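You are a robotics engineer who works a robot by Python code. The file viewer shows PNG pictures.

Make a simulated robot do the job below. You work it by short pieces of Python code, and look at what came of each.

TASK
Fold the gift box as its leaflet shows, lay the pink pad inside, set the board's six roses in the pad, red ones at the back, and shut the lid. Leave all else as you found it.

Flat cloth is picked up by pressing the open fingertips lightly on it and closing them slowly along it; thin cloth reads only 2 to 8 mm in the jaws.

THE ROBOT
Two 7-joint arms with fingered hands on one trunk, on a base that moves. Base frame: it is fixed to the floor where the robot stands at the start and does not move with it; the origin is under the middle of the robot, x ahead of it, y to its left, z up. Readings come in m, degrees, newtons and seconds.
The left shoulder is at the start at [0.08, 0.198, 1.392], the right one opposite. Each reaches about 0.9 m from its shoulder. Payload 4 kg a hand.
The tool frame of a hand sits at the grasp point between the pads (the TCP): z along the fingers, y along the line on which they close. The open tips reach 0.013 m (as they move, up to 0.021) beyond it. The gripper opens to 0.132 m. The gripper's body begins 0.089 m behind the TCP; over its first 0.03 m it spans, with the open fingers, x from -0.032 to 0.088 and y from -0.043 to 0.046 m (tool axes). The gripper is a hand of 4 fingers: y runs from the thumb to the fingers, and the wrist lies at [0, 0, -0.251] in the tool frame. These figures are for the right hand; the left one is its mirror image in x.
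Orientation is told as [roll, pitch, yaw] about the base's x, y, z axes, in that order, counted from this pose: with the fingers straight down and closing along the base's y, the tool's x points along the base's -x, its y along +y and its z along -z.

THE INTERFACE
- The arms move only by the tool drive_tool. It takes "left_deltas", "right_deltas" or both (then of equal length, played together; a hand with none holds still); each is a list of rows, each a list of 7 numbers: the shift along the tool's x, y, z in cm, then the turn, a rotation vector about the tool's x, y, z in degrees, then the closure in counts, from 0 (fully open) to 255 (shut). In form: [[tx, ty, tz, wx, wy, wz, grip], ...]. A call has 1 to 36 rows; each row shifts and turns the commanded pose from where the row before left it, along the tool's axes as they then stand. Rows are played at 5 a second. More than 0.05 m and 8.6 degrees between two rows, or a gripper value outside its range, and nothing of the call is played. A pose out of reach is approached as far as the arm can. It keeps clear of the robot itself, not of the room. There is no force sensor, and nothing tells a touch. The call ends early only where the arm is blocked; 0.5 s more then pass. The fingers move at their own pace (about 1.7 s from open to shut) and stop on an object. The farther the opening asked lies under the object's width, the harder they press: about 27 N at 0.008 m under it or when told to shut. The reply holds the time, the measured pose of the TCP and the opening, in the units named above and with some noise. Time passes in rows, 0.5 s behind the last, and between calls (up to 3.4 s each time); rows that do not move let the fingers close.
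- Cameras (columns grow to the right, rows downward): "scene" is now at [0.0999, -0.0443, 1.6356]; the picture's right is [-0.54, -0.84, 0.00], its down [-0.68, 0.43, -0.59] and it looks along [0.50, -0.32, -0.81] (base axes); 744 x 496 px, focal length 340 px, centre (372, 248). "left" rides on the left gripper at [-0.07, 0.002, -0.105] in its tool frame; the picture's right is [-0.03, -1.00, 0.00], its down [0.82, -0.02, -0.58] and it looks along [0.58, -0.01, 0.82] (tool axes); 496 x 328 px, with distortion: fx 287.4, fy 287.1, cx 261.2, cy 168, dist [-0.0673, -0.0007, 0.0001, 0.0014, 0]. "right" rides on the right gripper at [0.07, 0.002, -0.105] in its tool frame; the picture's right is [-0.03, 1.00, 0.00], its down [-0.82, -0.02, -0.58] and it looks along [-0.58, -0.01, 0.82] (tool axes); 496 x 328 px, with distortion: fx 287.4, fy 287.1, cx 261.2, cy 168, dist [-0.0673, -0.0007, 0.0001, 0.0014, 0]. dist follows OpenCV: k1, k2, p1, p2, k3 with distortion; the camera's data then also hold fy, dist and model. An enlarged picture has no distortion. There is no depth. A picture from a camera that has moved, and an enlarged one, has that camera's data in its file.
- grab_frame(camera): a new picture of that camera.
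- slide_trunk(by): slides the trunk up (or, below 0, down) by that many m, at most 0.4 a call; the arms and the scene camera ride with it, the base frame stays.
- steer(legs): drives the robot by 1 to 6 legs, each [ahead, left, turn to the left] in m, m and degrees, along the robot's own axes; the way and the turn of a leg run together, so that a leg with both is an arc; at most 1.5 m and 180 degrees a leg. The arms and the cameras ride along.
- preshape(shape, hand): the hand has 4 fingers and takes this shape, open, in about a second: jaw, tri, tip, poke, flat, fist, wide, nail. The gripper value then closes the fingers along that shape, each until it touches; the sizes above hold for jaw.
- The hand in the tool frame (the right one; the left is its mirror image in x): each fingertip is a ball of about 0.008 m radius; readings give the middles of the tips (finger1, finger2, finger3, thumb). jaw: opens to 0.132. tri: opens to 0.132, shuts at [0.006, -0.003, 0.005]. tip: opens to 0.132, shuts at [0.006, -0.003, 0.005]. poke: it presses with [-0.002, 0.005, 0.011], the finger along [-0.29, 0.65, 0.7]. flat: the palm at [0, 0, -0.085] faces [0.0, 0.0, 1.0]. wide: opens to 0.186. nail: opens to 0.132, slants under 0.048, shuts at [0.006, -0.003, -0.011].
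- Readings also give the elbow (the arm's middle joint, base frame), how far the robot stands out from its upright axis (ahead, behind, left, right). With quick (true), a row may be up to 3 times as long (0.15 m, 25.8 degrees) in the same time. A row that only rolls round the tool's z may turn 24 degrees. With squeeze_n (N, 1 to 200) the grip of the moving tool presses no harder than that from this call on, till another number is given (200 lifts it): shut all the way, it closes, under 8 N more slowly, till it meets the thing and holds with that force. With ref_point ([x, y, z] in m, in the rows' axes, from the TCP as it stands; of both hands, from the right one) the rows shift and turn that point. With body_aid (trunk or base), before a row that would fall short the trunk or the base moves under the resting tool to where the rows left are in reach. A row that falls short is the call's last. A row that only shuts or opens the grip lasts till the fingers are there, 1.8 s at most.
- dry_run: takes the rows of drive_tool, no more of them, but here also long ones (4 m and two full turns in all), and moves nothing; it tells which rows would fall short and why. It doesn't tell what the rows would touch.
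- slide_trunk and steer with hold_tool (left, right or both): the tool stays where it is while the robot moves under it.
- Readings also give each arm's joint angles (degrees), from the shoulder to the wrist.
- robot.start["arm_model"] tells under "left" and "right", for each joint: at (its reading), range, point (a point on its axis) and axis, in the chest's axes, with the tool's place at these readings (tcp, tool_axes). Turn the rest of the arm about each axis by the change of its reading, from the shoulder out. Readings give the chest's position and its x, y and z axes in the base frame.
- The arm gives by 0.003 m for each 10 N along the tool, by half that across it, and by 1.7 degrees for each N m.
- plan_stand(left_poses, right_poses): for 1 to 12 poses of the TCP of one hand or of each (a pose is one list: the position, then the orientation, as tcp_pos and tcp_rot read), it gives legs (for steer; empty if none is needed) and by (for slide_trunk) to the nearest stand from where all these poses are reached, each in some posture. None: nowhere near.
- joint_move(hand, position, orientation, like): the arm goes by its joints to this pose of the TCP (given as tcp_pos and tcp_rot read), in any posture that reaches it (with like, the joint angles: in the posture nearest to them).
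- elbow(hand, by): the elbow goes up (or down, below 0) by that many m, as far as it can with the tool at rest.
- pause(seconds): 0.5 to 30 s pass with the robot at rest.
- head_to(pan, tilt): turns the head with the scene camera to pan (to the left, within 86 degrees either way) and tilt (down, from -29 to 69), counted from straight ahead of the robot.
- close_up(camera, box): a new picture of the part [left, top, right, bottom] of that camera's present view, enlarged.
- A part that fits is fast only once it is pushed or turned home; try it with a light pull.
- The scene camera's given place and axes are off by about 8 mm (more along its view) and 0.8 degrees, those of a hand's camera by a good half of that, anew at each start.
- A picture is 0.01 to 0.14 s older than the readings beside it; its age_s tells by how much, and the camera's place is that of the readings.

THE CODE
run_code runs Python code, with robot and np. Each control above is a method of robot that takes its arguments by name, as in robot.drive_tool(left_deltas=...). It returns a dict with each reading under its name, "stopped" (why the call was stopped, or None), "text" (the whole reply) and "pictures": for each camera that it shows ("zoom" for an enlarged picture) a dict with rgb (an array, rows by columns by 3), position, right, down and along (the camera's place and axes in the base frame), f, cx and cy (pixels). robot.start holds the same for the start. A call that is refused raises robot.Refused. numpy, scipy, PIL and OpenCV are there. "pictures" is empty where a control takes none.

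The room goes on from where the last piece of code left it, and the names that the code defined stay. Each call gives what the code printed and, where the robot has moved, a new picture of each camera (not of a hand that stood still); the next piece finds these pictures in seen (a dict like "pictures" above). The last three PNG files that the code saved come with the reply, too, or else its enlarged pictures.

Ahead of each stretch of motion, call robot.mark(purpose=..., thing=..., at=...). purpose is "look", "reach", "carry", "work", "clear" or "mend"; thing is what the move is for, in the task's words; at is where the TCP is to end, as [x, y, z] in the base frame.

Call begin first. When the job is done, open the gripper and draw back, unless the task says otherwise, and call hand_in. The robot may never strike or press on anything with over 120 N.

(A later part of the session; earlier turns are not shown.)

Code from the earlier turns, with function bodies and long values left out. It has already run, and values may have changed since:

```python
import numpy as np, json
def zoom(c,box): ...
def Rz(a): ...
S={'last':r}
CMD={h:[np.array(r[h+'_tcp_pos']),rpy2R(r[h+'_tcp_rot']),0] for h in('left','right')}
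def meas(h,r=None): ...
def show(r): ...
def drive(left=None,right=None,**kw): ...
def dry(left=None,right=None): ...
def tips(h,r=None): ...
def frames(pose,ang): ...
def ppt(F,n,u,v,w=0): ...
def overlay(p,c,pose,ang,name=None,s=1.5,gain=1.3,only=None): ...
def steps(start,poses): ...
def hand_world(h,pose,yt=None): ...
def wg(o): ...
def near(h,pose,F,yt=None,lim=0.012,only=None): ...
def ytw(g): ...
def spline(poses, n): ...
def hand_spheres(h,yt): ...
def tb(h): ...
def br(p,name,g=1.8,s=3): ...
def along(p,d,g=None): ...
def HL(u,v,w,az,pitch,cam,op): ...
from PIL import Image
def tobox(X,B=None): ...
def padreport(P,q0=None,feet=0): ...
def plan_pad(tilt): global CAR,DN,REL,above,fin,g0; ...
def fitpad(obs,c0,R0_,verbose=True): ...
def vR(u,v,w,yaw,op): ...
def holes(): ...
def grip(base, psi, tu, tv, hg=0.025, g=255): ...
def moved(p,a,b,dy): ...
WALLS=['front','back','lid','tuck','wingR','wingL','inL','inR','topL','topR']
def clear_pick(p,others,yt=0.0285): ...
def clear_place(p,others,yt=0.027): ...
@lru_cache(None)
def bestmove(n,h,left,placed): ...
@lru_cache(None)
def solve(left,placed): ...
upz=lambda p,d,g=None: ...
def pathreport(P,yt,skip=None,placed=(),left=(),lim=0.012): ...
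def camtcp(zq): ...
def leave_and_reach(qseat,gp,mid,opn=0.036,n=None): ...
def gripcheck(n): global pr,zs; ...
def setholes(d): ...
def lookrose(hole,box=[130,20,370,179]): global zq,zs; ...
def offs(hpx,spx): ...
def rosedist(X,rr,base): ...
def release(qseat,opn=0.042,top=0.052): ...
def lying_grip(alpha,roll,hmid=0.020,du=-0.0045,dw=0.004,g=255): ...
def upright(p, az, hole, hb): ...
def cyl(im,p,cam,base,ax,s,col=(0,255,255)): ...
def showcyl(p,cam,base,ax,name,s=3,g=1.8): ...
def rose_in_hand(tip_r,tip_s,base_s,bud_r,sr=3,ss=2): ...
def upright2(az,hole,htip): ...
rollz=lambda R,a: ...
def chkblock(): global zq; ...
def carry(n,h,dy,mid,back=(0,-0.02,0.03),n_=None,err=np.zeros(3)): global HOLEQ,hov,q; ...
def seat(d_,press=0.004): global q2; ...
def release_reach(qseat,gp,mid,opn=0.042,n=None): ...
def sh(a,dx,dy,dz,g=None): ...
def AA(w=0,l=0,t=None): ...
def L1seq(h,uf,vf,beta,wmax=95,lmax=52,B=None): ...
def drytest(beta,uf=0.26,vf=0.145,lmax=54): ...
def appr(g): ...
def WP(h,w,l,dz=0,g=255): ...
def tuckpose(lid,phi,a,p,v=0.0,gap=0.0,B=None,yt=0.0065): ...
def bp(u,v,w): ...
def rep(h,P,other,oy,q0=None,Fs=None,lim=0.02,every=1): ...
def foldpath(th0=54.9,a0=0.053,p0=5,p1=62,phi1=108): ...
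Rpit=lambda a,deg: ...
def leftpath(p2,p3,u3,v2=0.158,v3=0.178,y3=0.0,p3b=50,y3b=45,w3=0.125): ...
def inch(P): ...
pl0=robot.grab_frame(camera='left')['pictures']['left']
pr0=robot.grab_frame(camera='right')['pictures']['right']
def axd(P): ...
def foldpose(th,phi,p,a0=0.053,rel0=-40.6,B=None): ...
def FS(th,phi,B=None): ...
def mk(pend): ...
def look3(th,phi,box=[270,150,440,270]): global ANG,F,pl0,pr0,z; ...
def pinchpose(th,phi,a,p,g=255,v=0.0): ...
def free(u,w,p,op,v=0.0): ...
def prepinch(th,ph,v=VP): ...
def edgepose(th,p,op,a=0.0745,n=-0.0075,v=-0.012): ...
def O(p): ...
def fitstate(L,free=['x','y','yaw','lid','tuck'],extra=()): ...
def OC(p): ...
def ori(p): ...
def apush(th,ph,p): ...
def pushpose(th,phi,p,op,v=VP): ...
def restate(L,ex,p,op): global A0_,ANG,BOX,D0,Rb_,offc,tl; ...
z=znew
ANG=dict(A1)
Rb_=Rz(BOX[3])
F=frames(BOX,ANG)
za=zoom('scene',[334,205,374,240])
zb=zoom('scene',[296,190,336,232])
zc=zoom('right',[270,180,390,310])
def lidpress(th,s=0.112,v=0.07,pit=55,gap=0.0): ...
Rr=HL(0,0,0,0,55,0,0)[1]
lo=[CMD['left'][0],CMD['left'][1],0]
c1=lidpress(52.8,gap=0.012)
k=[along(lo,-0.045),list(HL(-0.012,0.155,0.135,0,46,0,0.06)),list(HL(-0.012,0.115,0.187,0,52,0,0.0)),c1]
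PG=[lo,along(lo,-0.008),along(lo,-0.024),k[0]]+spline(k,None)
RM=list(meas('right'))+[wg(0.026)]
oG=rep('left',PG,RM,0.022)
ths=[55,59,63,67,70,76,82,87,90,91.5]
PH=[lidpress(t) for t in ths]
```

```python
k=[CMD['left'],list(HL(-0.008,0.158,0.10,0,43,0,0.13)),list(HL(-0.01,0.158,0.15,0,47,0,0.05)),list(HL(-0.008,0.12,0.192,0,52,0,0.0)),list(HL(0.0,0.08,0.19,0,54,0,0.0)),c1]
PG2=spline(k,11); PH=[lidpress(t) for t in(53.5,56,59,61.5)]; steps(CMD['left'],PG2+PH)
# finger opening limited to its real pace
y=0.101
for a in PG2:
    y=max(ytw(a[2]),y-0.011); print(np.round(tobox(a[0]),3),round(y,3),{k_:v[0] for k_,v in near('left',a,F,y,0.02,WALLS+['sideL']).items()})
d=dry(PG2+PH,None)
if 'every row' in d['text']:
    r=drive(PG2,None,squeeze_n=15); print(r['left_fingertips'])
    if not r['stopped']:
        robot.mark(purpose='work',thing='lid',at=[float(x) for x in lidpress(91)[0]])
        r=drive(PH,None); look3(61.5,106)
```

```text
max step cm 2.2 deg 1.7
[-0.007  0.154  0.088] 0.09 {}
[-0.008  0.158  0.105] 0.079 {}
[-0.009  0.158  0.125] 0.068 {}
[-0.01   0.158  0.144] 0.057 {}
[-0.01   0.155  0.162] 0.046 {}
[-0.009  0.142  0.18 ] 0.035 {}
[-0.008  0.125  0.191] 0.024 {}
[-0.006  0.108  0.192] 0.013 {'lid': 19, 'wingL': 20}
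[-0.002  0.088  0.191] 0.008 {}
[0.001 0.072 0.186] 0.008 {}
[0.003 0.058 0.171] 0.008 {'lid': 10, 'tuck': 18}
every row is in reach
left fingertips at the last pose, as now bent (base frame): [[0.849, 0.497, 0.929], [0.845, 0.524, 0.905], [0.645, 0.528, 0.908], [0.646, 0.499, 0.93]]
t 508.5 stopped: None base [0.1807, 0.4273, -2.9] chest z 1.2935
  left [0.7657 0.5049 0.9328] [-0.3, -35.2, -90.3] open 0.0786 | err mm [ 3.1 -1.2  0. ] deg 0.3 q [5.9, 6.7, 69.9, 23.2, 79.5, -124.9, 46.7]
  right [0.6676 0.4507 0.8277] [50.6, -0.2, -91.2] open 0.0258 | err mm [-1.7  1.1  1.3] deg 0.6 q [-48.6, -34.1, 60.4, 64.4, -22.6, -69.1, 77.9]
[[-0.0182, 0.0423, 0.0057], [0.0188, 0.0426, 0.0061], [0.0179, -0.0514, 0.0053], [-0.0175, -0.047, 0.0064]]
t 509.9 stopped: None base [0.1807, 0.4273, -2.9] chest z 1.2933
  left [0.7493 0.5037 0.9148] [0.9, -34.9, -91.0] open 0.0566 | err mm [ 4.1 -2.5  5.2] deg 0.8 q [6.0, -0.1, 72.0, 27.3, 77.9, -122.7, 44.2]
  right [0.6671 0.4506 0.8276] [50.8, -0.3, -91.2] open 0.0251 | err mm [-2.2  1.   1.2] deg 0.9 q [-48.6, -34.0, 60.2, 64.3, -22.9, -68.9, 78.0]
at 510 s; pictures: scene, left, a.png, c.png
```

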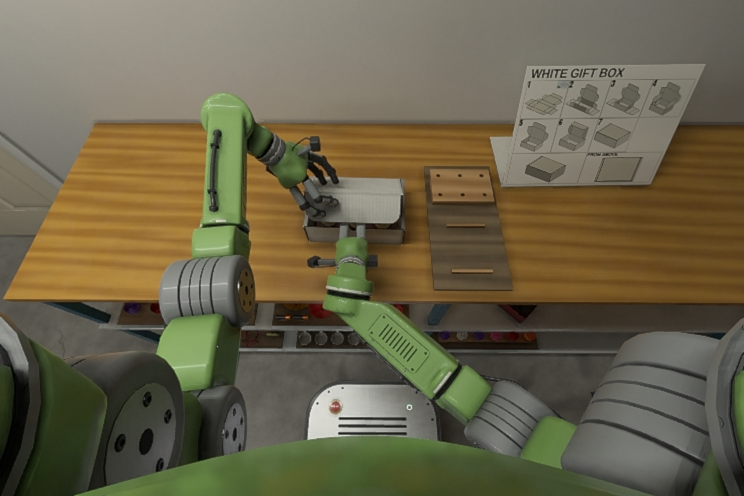

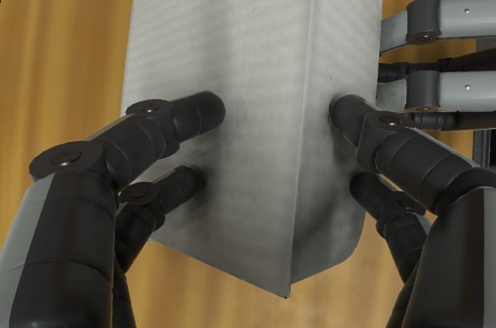

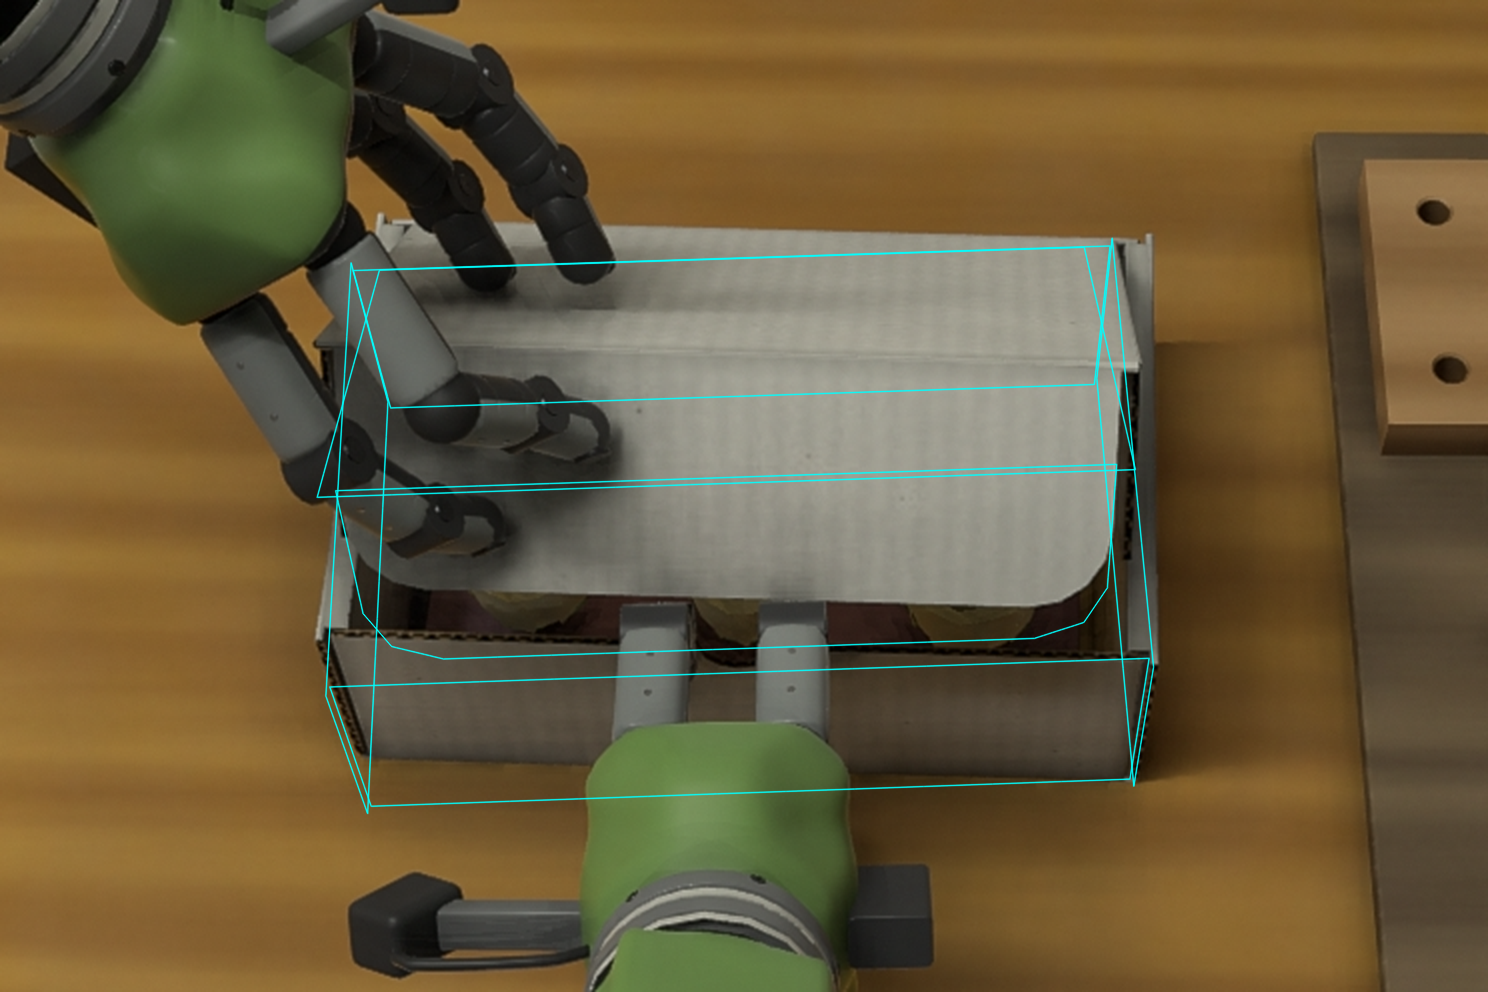

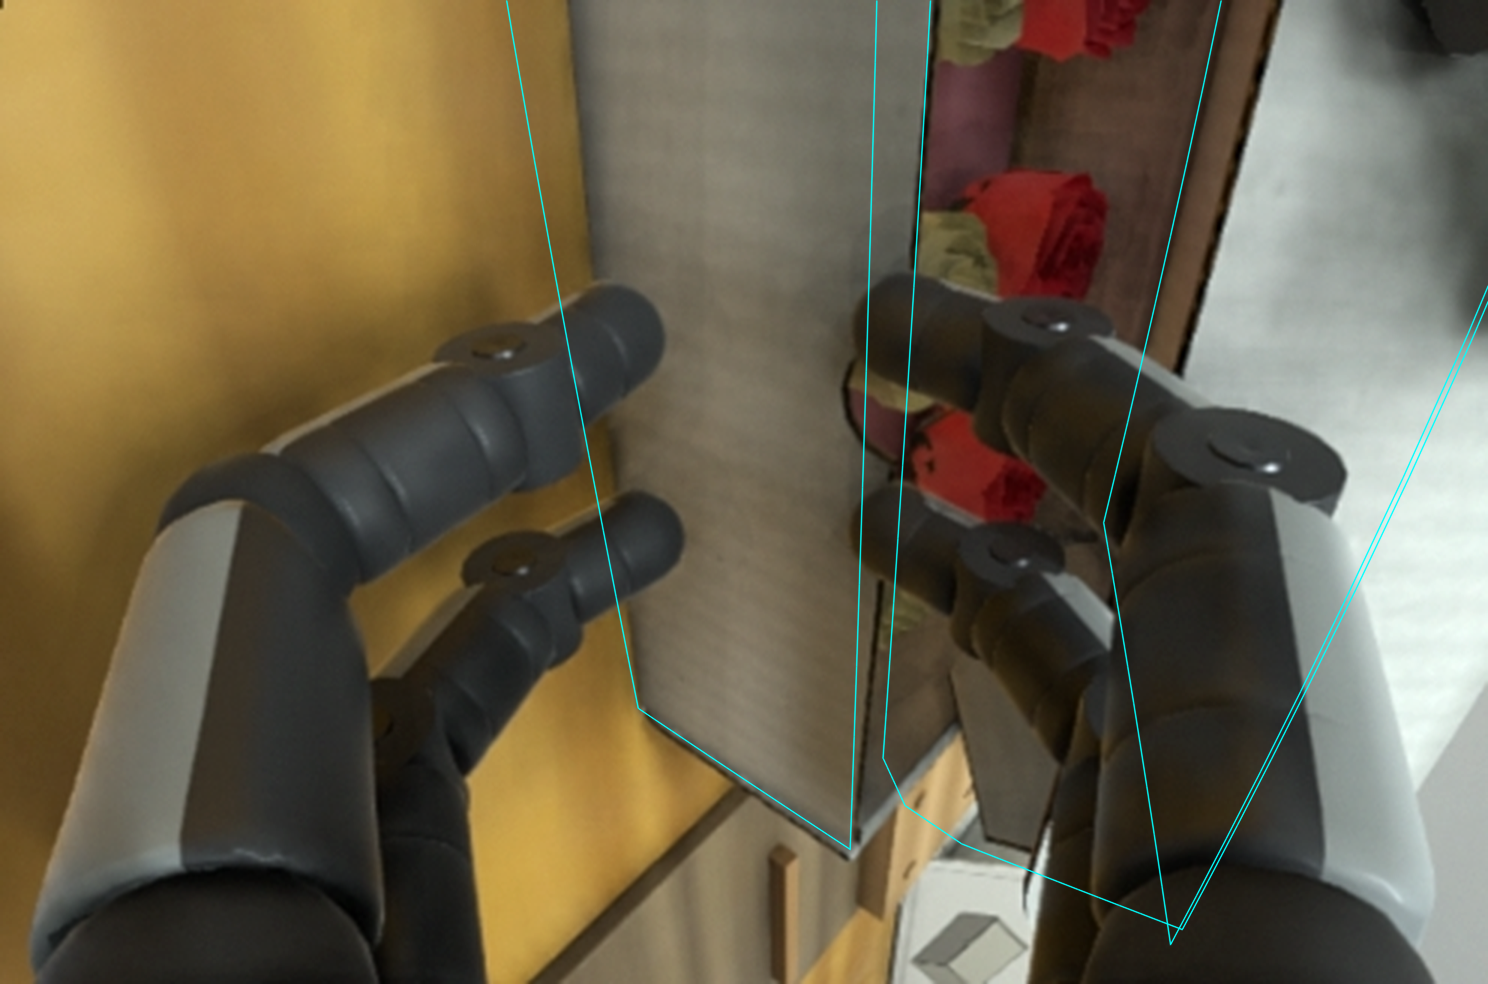

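```python
L=[('sb',(1149,235)),('sf',(1156,662)),('cl',(317,345)),('cr',(1140,367)),('te',(520,592)),('te',(980,604)),('hi',(700,228)),('hi',(1000,236)),('ft',(450,637)),('ft',(1000,651)),('fb',(450,761)),('fb',(1000,775))]
ex=[(z,'scene',(381/2,216/2),'sideL',(0.0775,0.194)),(z,'scene',(319/2,640/2),'sideL',(-0.0775,0.194)),(pr0,'right',(1263/3,60/3),'tuck',(0.366,0.085),(0.366,-0.085))]
ANG['front']=89.6; ANG['back']=89.8; ANG['lid']=50; ANG['tuck']=75
B1,A1=fitstate(L,extra=ex); B2,A2=fitstate(L,['x','y','yaw','lid','tuck','z','pitch','roll'],extra=ex)
BOX=np.array(B1,float); ANG=dict(A1); Rb_=Rz(BOX[3]); F=frames(BOX,ANG)
print('left tips',tb('left')); print('right tips',tb('right')); print(r['left_fingertips'])
print('left in lid',np.round((tips('left')-F['lid'][1])@F['lid'][0]-[0.15,0,-0.001],4)); print('left in tuck',np.round((tips('left')-F['tuck'][1])@F['tuck'][0]-[0.298,0,-0.001],4))
print('tip',np.round(tobox(ppt(F,'tuck',0.366,0,-0.001)),4),'crease',np.round(tobox(ppt(F,'lid',0.298,0,-0.001)),4))
print(near('right',list(meas('right'))+[wg(0.026)],F,0.0215,0.03,['front','tuck','lid']))
overlay(z,'scene',BOX,ANG,'a.png',2,gain=1.0,only=['lid','tuck','front','back','sideL','sideR']); overlay(pl0,'left',BOX,ANG,'b.png',3,gain=1.2,only=['lid','tuck','front']); overlay(pr0,'right',BOX,ANG,'c.png',3,gain=1.2,only=['lid','tuck','front'])
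```

```text
{'x': np.float64(769.1), 'y': np.float64(443.7), 'yaw': np.float64(-4.4), 'lid': np.float64(51.8), 'tuck': np.float64(85.4)} res mm [-0.8 -0.6 -1.1 -0.3 -0.1 -0.8  0.7 -0.9 -0.6 -0.7  0.7  0.9 -1.3 -1.5  0.1 -0.3  0.9 -0.1  1.2  0.3 -0.6]
{'x': np.float64(765.7), 'y': np.float64(443.8), 'yaw': np.float64(-4.4), 'lid': np.float64(52.8), 'tuck': np.float64(88.0), 'z': np.float64(765.3), 'pitch': np.float64(1.0), 'roll': np.float64(0.1)} res mm [-0.5 -0.2 -0.3 -0.9 -0.5 -0.6  1.1 -0.4 -0.3 -0.4  0.4  0.6 -0.6 -0.8 -0.6 -1.   0.5  0.   0.7 -0.7 -0.4]
left tips [[-0.004   0.0417  0.1592]
 [ 0.0101  0.0725  0.1389]
 [-0.0766  0.0674  0.1375]
 [-0.0599  0.0382  0.1587]]
right tips [[-0.0846  0.0177  0.079 ]
 [-0.0825 -0.0172  0.079 ]
 [-0.1106 -0.0193  0.0462]
 [-0.1127  0.017   0.0469]]
[[-0.0181, 0.0192, 0.0053], [0.018, 0.0352, 0.0051], [0.0189, -0.0517, 0.0048], [-0.018, -0.0368, 0.0049]]
left in lid [[ 0.1165  0.0417 -0.0177]
 [ 0.0928  0.0725 -0.0106]
 [ 0.1599  0.0674  0.0444]
 [ 0.16    0.0382  0.0174]]
left in tuck [[-0.0201  0.0417  0.03  ]
 [-0.0149  0.0725  0.0542]
 [ 0.0452  0.0674 -0.0083]
 [ 0.0183  0.0382 -0.0106]]
tip [-0.0861  0.      0.1151] crease [-0.0397 -0.      0.1649]
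{'front': (2, (-18, 22, 4)), 'tuck': (4, (-18, 34, -27))}
at 510 s; pictures: a.png, b.png, c.png
```

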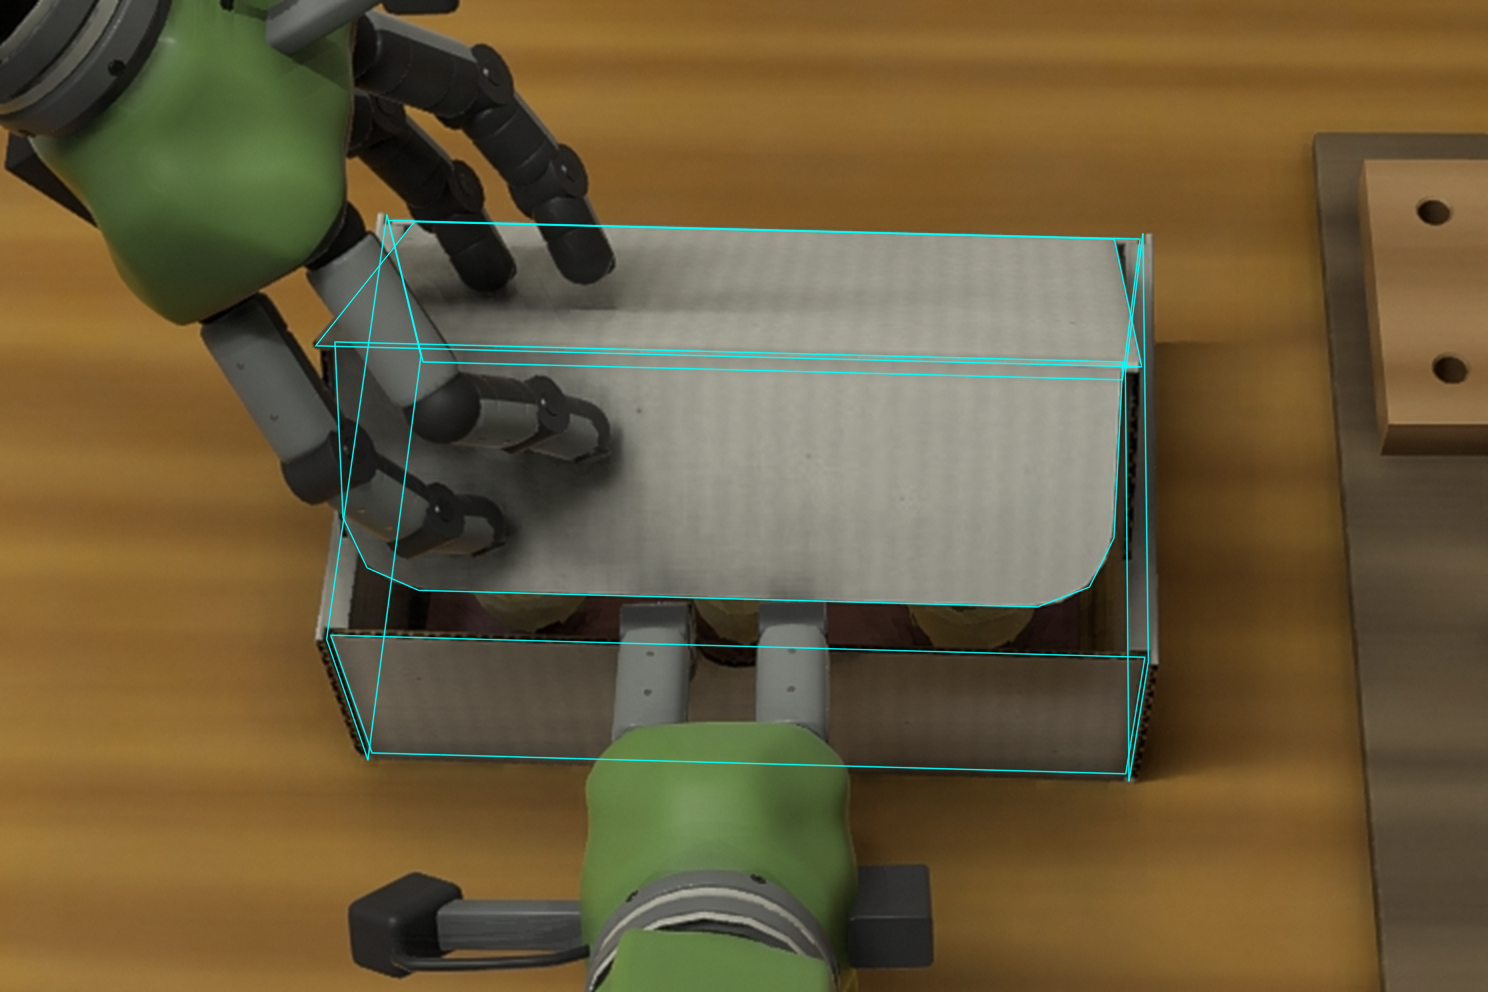

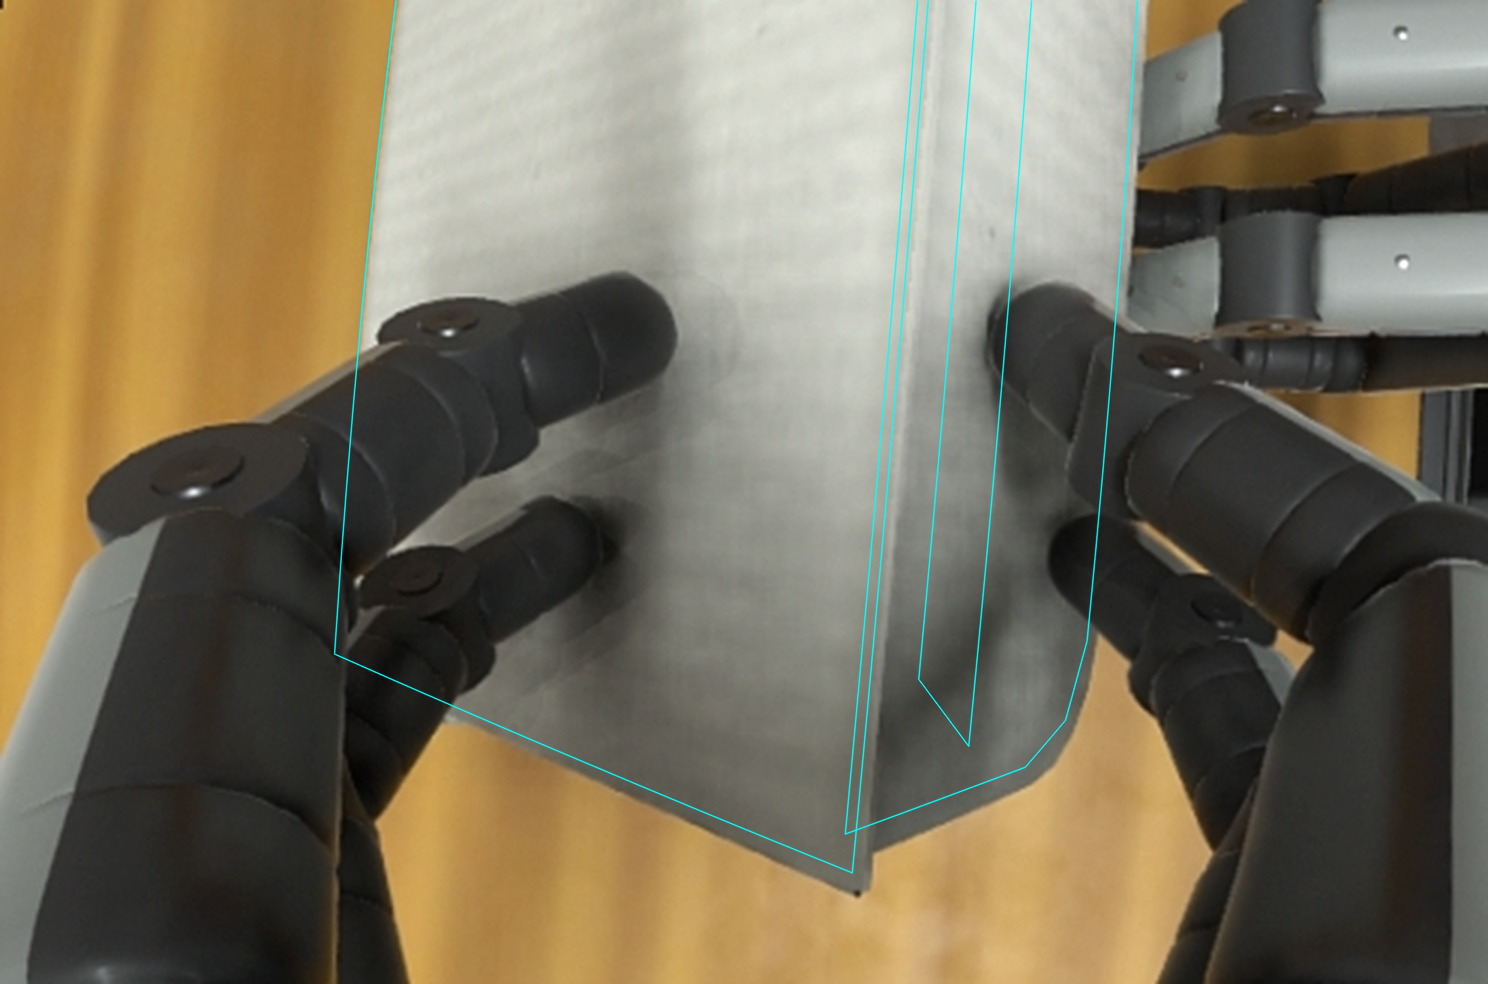

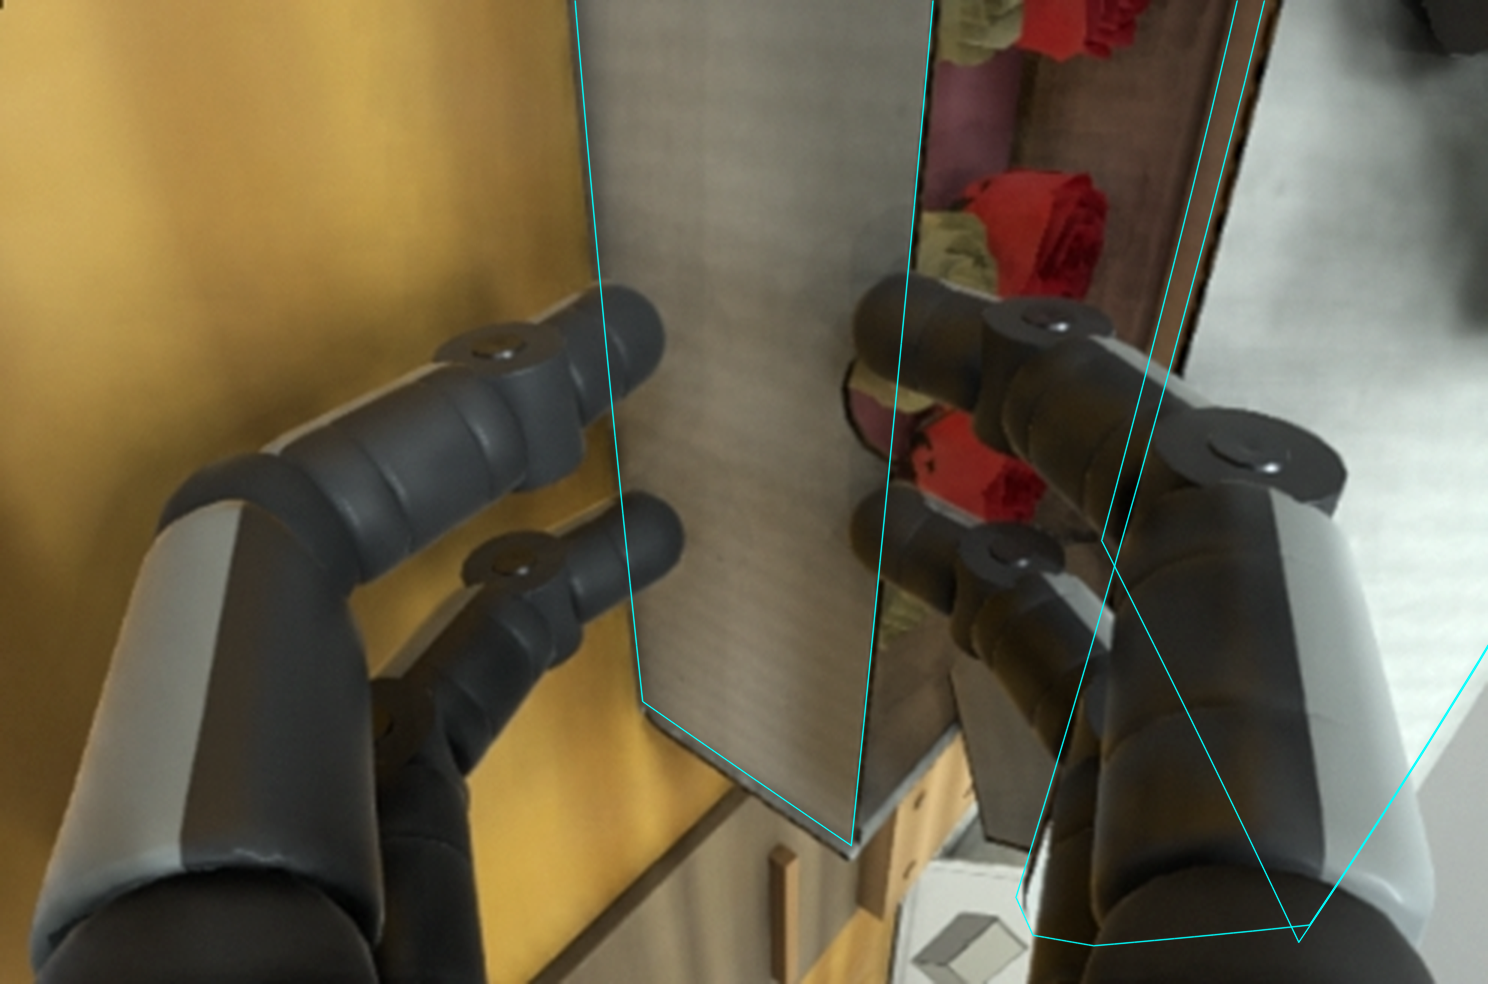

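```python
import inspect
look3(51.8,85.4)
overlay(pl0,'left',BOX,ANG,'b.png',2,gain=1.2,only=['lid','tuck','front'])
print(tb('left'),tb('right'))
print(S['last']['text'])
```

```text
[[-0.004   0.0417  0.1592]
 [ 0.0101  0.0725  0.1389]
 [-0.0766  0.0674  0.1375]
 [-0.0599  0.0382  0.1587]] [[-0.0846  0.0177  0.079 ]
 [-0.0825 -0.0172  0.079 ]
 [-0.1106 -0.0193  0.0462]
 [-0.1127  0.017   0.0469]]
time: 509.9
left_tcp_pos: [0.7493, 0.5037, 0.9148]
left_tcp_rot: [0.9, -34.9, -91.0]
left_opening: 0.0566
left_shape: wide
left_fingertips: [[-0.0181, 0.0192, 0.0053], [0.018, 0.0352, 0.0051], [0.0189, -0.0517, 0.0048], [-0.018, -0.0368, 0.0049]]
left_joint angles: [6.0, -0.1, 72.0, 27.3, 77.9, -122.7, 44.2]
left_elbow: [0.4399, 0.6321, 1.1044]
right_tcp_pos: [0.6671, 0.4506, 0.8276]
right_tcp_rot: [50.8, -0.3, -91.2]
right_opening: 0.0251
right_shape: wide
right_fingertips: [[0.0177, 0.0221, 0.006], [-0.0173, 0.0221, 0.0062], [-0.0176, -0.0211, 0.0051], [0.0187, -0.0205, 0.0045]]
right_joint angles: [-48.6, -34.0, 60.2, 64.3, -22.9, -68.9, 78.0]
right_elbow: [0.2593, 0.2362, 1.0175]
left joints allow a turn about the tool's z of: [240.0, -140.0]
trunk travel left (down, up): [-0.703, 0.137]
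robot x, y, heading: [0.1807, 0.4273, -2.9]
stands out: [0.63, 0.275, 0.309, 0.353]
chest position: [0.1806, 0.4273, 1.2933]
chest axes: [[0.9988, -0.0484, -0.0003], [0.0484, 0.9988, -0.0001], [0.0003, 0.0001, 1.0]]
head pan, tilt: [0.0, 61.9]
at 510 s; pictures: a.png, c.png, b.png
```

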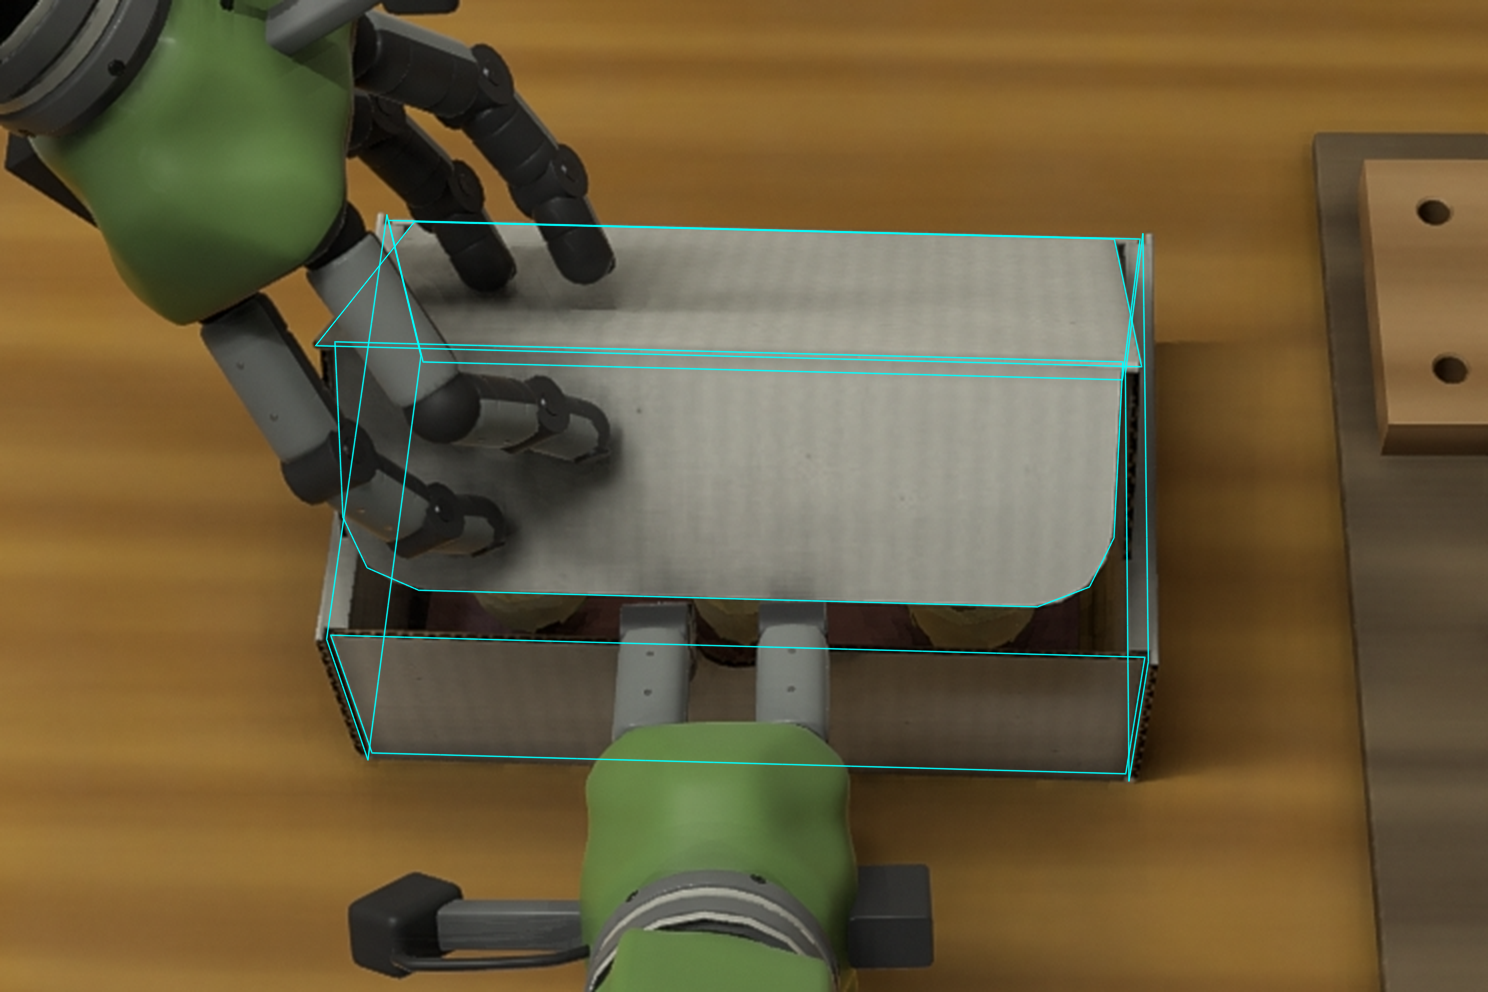

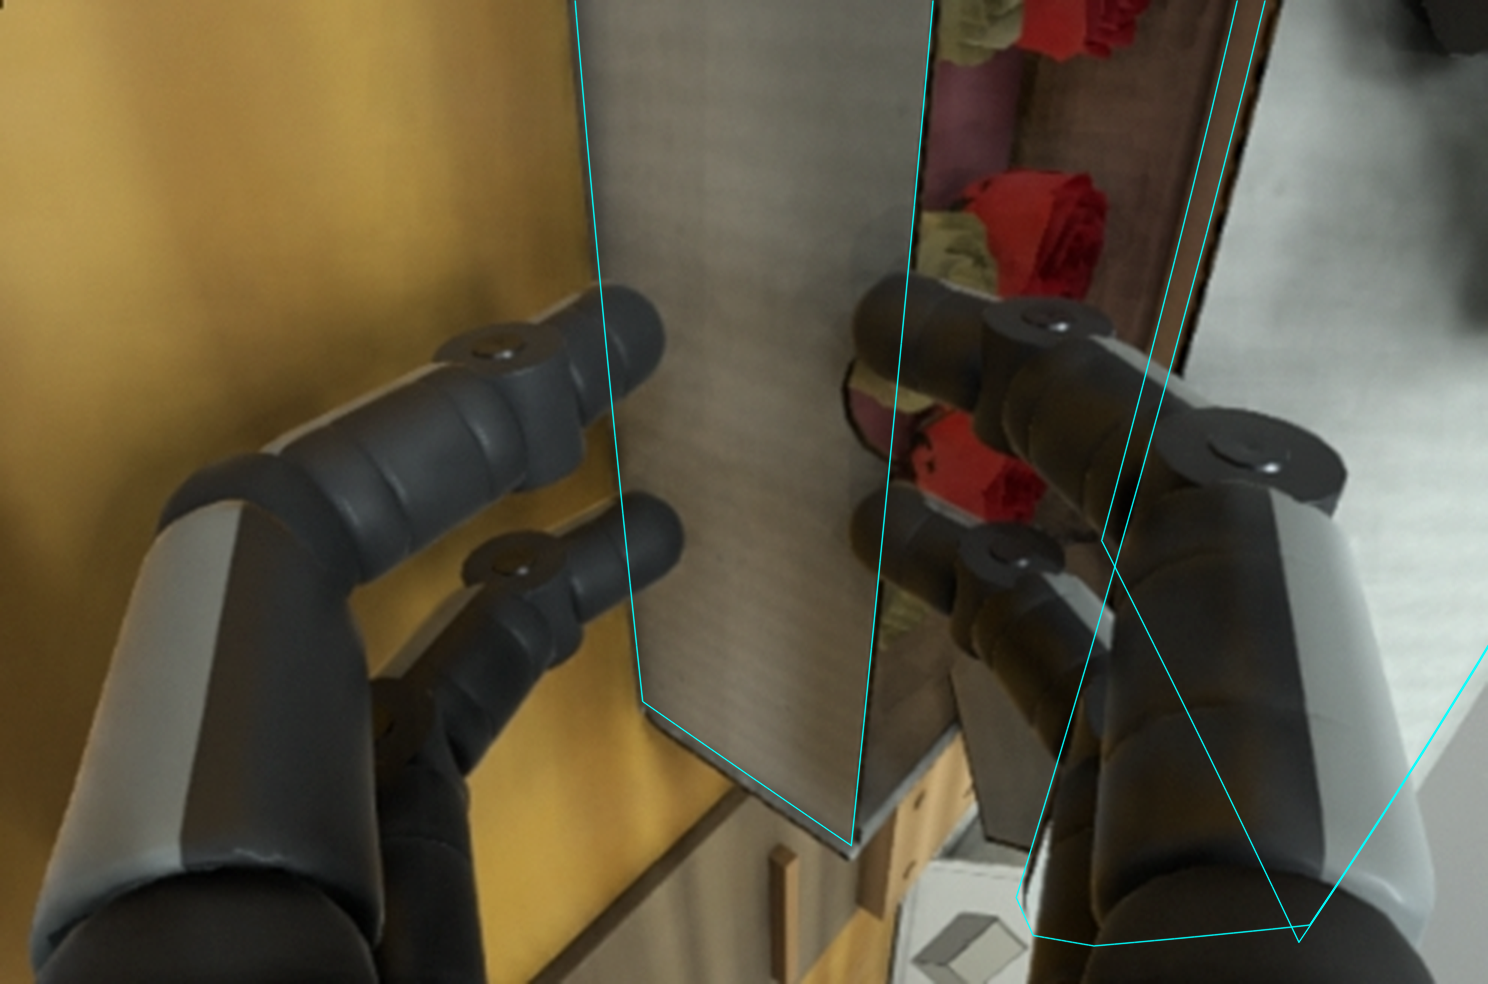

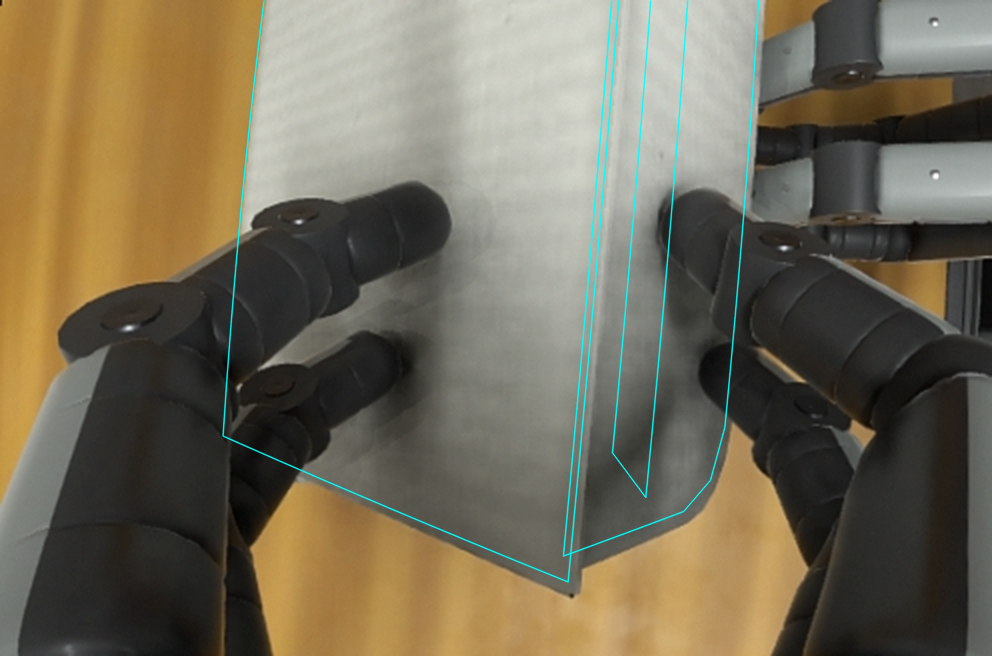

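```python
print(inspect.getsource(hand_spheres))
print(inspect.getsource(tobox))
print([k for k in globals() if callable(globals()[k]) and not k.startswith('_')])
print(CMD['right'],CMD['left'])
print(tobox(CMD['right'][0]),tobox(meas('right')[0]),tobox(CMD['left'][0]),tobox(meas('left')[0]))
```

```text
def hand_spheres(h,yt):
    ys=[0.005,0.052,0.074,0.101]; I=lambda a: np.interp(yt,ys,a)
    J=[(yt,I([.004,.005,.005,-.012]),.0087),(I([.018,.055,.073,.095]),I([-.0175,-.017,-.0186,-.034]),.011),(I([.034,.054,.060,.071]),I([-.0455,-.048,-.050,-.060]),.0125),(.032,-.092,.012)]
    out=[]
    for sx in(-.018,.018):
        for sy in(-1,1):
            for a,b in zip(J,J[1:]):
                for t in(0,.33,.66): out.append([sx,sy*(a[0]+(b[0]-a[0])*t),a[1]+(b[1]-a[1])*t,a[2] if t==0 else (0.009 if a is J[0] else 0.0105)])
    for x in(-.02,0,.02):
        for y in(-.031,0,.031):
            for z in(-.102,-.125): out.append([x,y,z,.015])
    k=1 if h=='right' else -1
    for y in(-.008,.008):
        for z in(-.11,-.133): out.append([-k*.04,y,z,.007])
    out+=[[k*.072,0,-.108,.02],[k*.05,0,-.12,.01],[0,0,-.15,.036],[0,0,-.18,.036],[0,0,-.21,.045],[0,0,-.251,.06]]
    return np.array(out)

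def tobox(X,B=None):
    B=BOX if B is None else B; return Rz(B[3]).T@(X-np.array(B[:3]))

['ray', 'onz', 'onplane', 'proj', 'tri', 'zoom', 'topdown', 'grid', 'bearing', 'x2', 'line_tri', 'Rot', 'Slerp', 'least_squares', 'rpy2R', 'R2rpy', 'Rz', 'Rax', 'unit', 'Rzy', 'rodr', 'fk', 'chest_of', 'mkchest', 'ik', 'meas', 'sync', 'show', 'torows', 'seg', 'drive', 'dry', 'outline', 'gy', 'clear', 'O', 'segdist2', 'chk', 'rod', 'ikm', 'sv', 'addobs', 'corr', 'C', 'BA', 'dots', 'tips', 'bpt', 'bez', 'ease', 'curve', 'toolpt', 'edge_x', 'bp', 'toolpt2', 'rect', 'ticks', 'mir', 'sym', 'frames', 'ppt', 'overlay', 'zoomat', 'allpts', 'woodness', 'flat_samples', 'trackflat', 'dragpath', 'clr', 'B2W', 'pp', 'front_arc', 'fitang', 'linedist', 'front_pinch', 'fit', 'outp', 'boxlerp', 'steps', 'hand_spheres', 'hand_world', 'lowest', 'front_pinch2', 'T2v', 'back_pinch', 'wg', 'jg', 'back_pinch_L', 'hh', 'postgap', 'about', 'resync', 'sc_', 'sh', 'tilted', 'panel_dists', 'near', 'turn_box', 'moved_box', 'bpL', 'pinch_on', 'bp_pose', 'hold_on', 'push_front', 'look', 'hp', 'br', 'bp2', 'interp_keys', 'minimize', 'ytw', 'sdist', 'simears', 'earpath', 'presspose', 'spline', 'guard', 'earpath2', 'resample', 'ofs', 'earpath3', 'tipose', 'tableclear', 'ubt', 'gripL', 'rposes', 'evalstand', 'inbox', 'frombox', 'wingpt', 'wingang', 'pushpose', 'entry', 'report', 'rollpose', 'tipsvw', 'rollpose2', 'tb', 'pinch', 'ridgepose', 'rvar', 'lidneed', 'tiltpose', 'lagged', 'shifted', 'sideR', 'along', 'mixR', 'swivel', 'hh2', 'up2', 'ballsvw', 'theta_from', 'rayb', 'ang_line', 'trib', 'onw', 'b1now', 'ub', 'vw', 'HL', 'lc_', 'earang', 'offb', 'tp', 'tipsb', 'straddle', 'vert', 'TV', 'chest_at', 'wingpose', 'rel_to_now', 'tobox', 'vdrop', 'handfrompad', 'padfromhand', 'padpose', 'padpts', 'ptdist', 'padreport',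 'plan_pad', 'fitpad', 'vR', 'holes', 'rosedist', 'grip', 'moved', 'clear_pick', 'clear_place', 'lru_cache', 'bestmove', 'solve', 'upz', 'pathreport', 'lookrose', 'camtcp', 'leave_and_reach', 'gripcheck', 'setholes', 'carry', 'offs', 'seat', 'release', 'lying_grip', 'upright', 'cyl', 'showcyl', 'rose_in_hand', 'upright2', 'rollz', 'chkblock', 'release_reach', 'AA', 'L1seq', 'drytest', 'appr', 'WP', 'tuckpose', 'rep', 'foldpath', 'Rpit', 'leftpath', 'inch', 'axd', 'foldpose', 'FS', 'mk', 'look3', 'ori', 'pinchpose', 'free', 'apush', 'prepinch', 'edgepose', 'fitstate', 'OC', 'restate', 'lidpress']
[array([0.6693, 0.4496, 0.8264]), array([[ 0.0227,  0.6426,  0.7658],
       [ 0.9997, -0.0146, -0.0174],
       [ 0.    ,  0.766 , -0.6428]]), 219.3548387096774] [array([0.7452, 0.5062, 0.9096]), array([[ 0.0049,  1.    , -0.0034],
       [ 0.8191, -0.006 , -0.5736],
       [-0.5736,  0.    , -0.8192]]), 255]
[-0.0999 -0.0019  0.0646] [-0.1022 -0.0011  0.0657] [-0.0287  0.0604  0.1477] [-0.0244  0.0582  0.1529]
at 510 s; pictures: none, as the robot has not moved
```

```python
from PIL import ImageDraw
def sideview(items,ths,name='s.png',sc=5000,u0=-0.19,w1=0.22,W=1400,Hh=1130):
    im=Image.new('RGB',(W,Hh),'white'); d=ImageDraw.Draw(im); T=lambda u,w:((u-u0)*sc,(w1-w)*sc)
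    for u in np.arange(-0.19,0.1,0.01): d.line([T(u,0),T(u,w1)],fill=(235,235,235)); d.text(T(u,0.003),'%d'%round(u*1000),fill='black')
    for w in np.arange(0,w1,0.01): d.line([T(u0,w),T(0.1,w)],fill=(235,235,235)); d.text(T(u0,w),'%d'%round(w*1000),fill='black')
    d.rectangle([T(-0.077,0.0725),T(-0.075,0)],fill='brown'); d.rectangle([T(-0.05,0.06),T(-0.015,0.03)],outline='orange')
    for th,ph in ths:
        Fi=FS(th,ph); P=[tobox(ppt(Fi,'lid',0.15,0,-0.001)),tobox(ppt(Fi,'lid',0.298,0,-0.001)),tobox(ppt(Fi,'tuck',0.366,0,-0.001))]
        d.line([T(p[0],p[2]) for p in P],fill='black',width=int(0.002*sc*0.6))
    for h,pose,y,col in items:
        X,rr,H=hand_world(h,pose,y)
        for x,r in zip(X,rr):
            b=tobox(x); d.ellipse([T(b[0]-r,b[2]+r),T(b[0]+r,b[2]-r)],outline=col)
    im.save(name)
mr=list(meas('right'))+[219]; ml=list(meas('left'))+[0]
pin=[mr[0]+Rb_@np.array([0.009,0,-0.0]),mr[1],219]
sideview([('right',mr,0.0215,'blue'),('right',pin,0.0215,'green'),('left',ml,0.04,'red')],[(52,85.4),(55,107),(62,105),(70,105)])
```

```text
at 510 s; pictures: s.png
```

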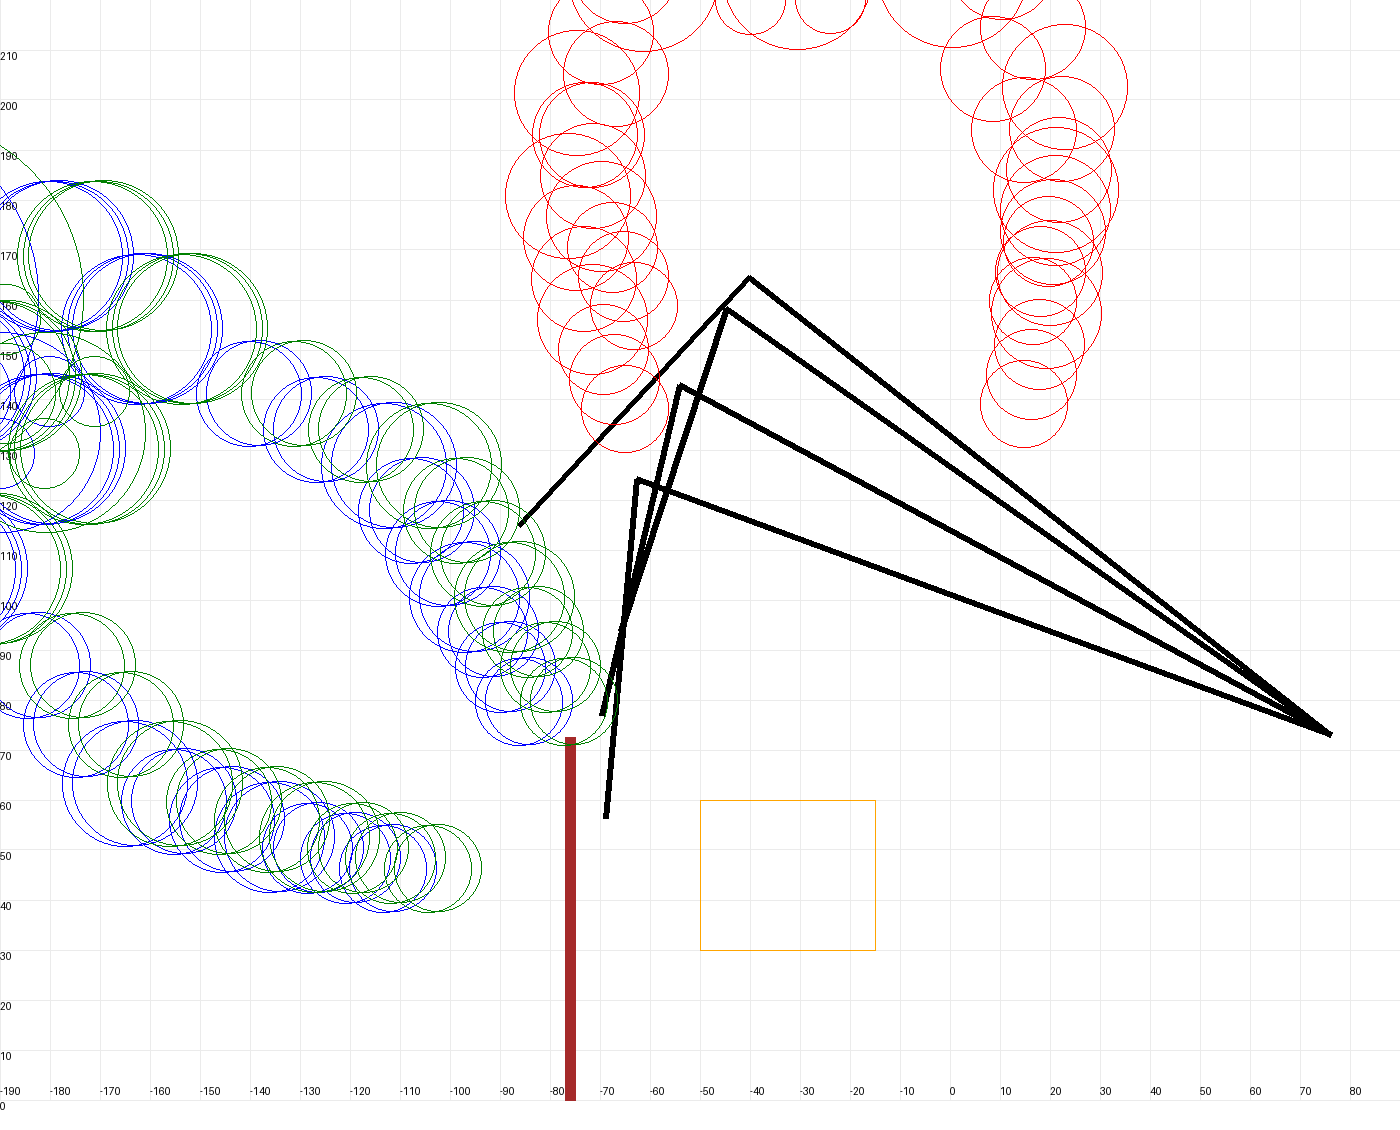

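```python
g=robot.grab_frame(camera='left'); print([k for k in g]); print(g['text'][:900])
r=robot.pause(seconds=0.5); show(r); print(r['left_fingertips']); print(tb('left')); print(tb('right'))
```

```text
['stopped', 'text', 'taken', 'pictures']
taken
t 510.4 stopped: None base [0.1807, 0.4273, -2.9] chest z 1.2932
  left [0.748  0.505  0.9123] [0.7, -34.9, -90.7] open 0.0559 | err mm [ 2.8 -1.2  2.7] deg 0.6 q [6.0, 0.0, 71.8, 27.2, 77.8, -122.8, 44.4]
  right [0.6673 0.4506 0.8277] [50.9, -0.4, -91.2] open 0.0251 | err mm [-2.   1.   1.3] deg 1.0 q [-48.6, -34.0, 60.2, 64.3, -23.0, -68.9, 78.0]
[[-0.0176, 0.0151, 0.0052], [0.0177, 0.0371, 0.0056], [0.0189, -0.0517, 0.0048], [-0.0194, -0.0371, 0.0058]]
[[-0.0095  0.0432  0.1564]
 [ 0.0106  0.0734  0.1361]
 [-0.0781  0.0684  0.1351]
 [-0.0614  0.0376  0.1564]]
[[-0.0844  0.0178  0.0791]
 [-0.0823 -0.0172  0.0792]
 [-0.1103 -0.0193  0.0463]
 [-0.1125  0.017   0.0469]]
at 510 s; pictures: scene
```

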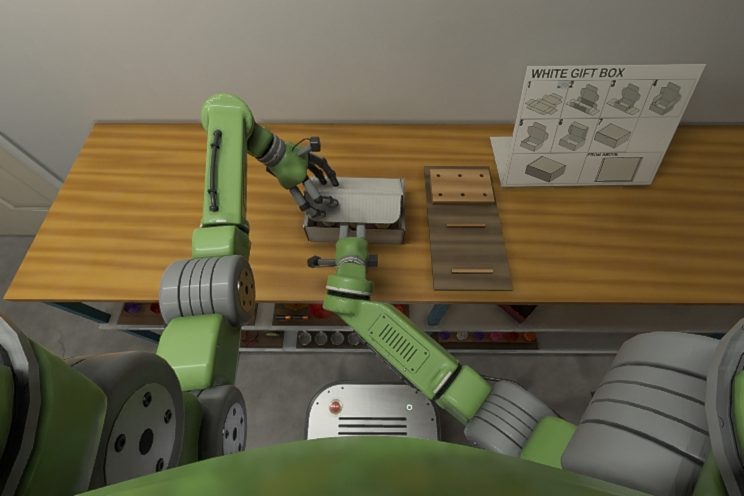

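```python
look3(52.5,86)
overlay(pl0,'left',BOX,ANG,'b.png',3,gain=1.2,only=['lid','tuck','front'])
```

```text
at 510 s; pictures: a.png, c.png, b.png
```

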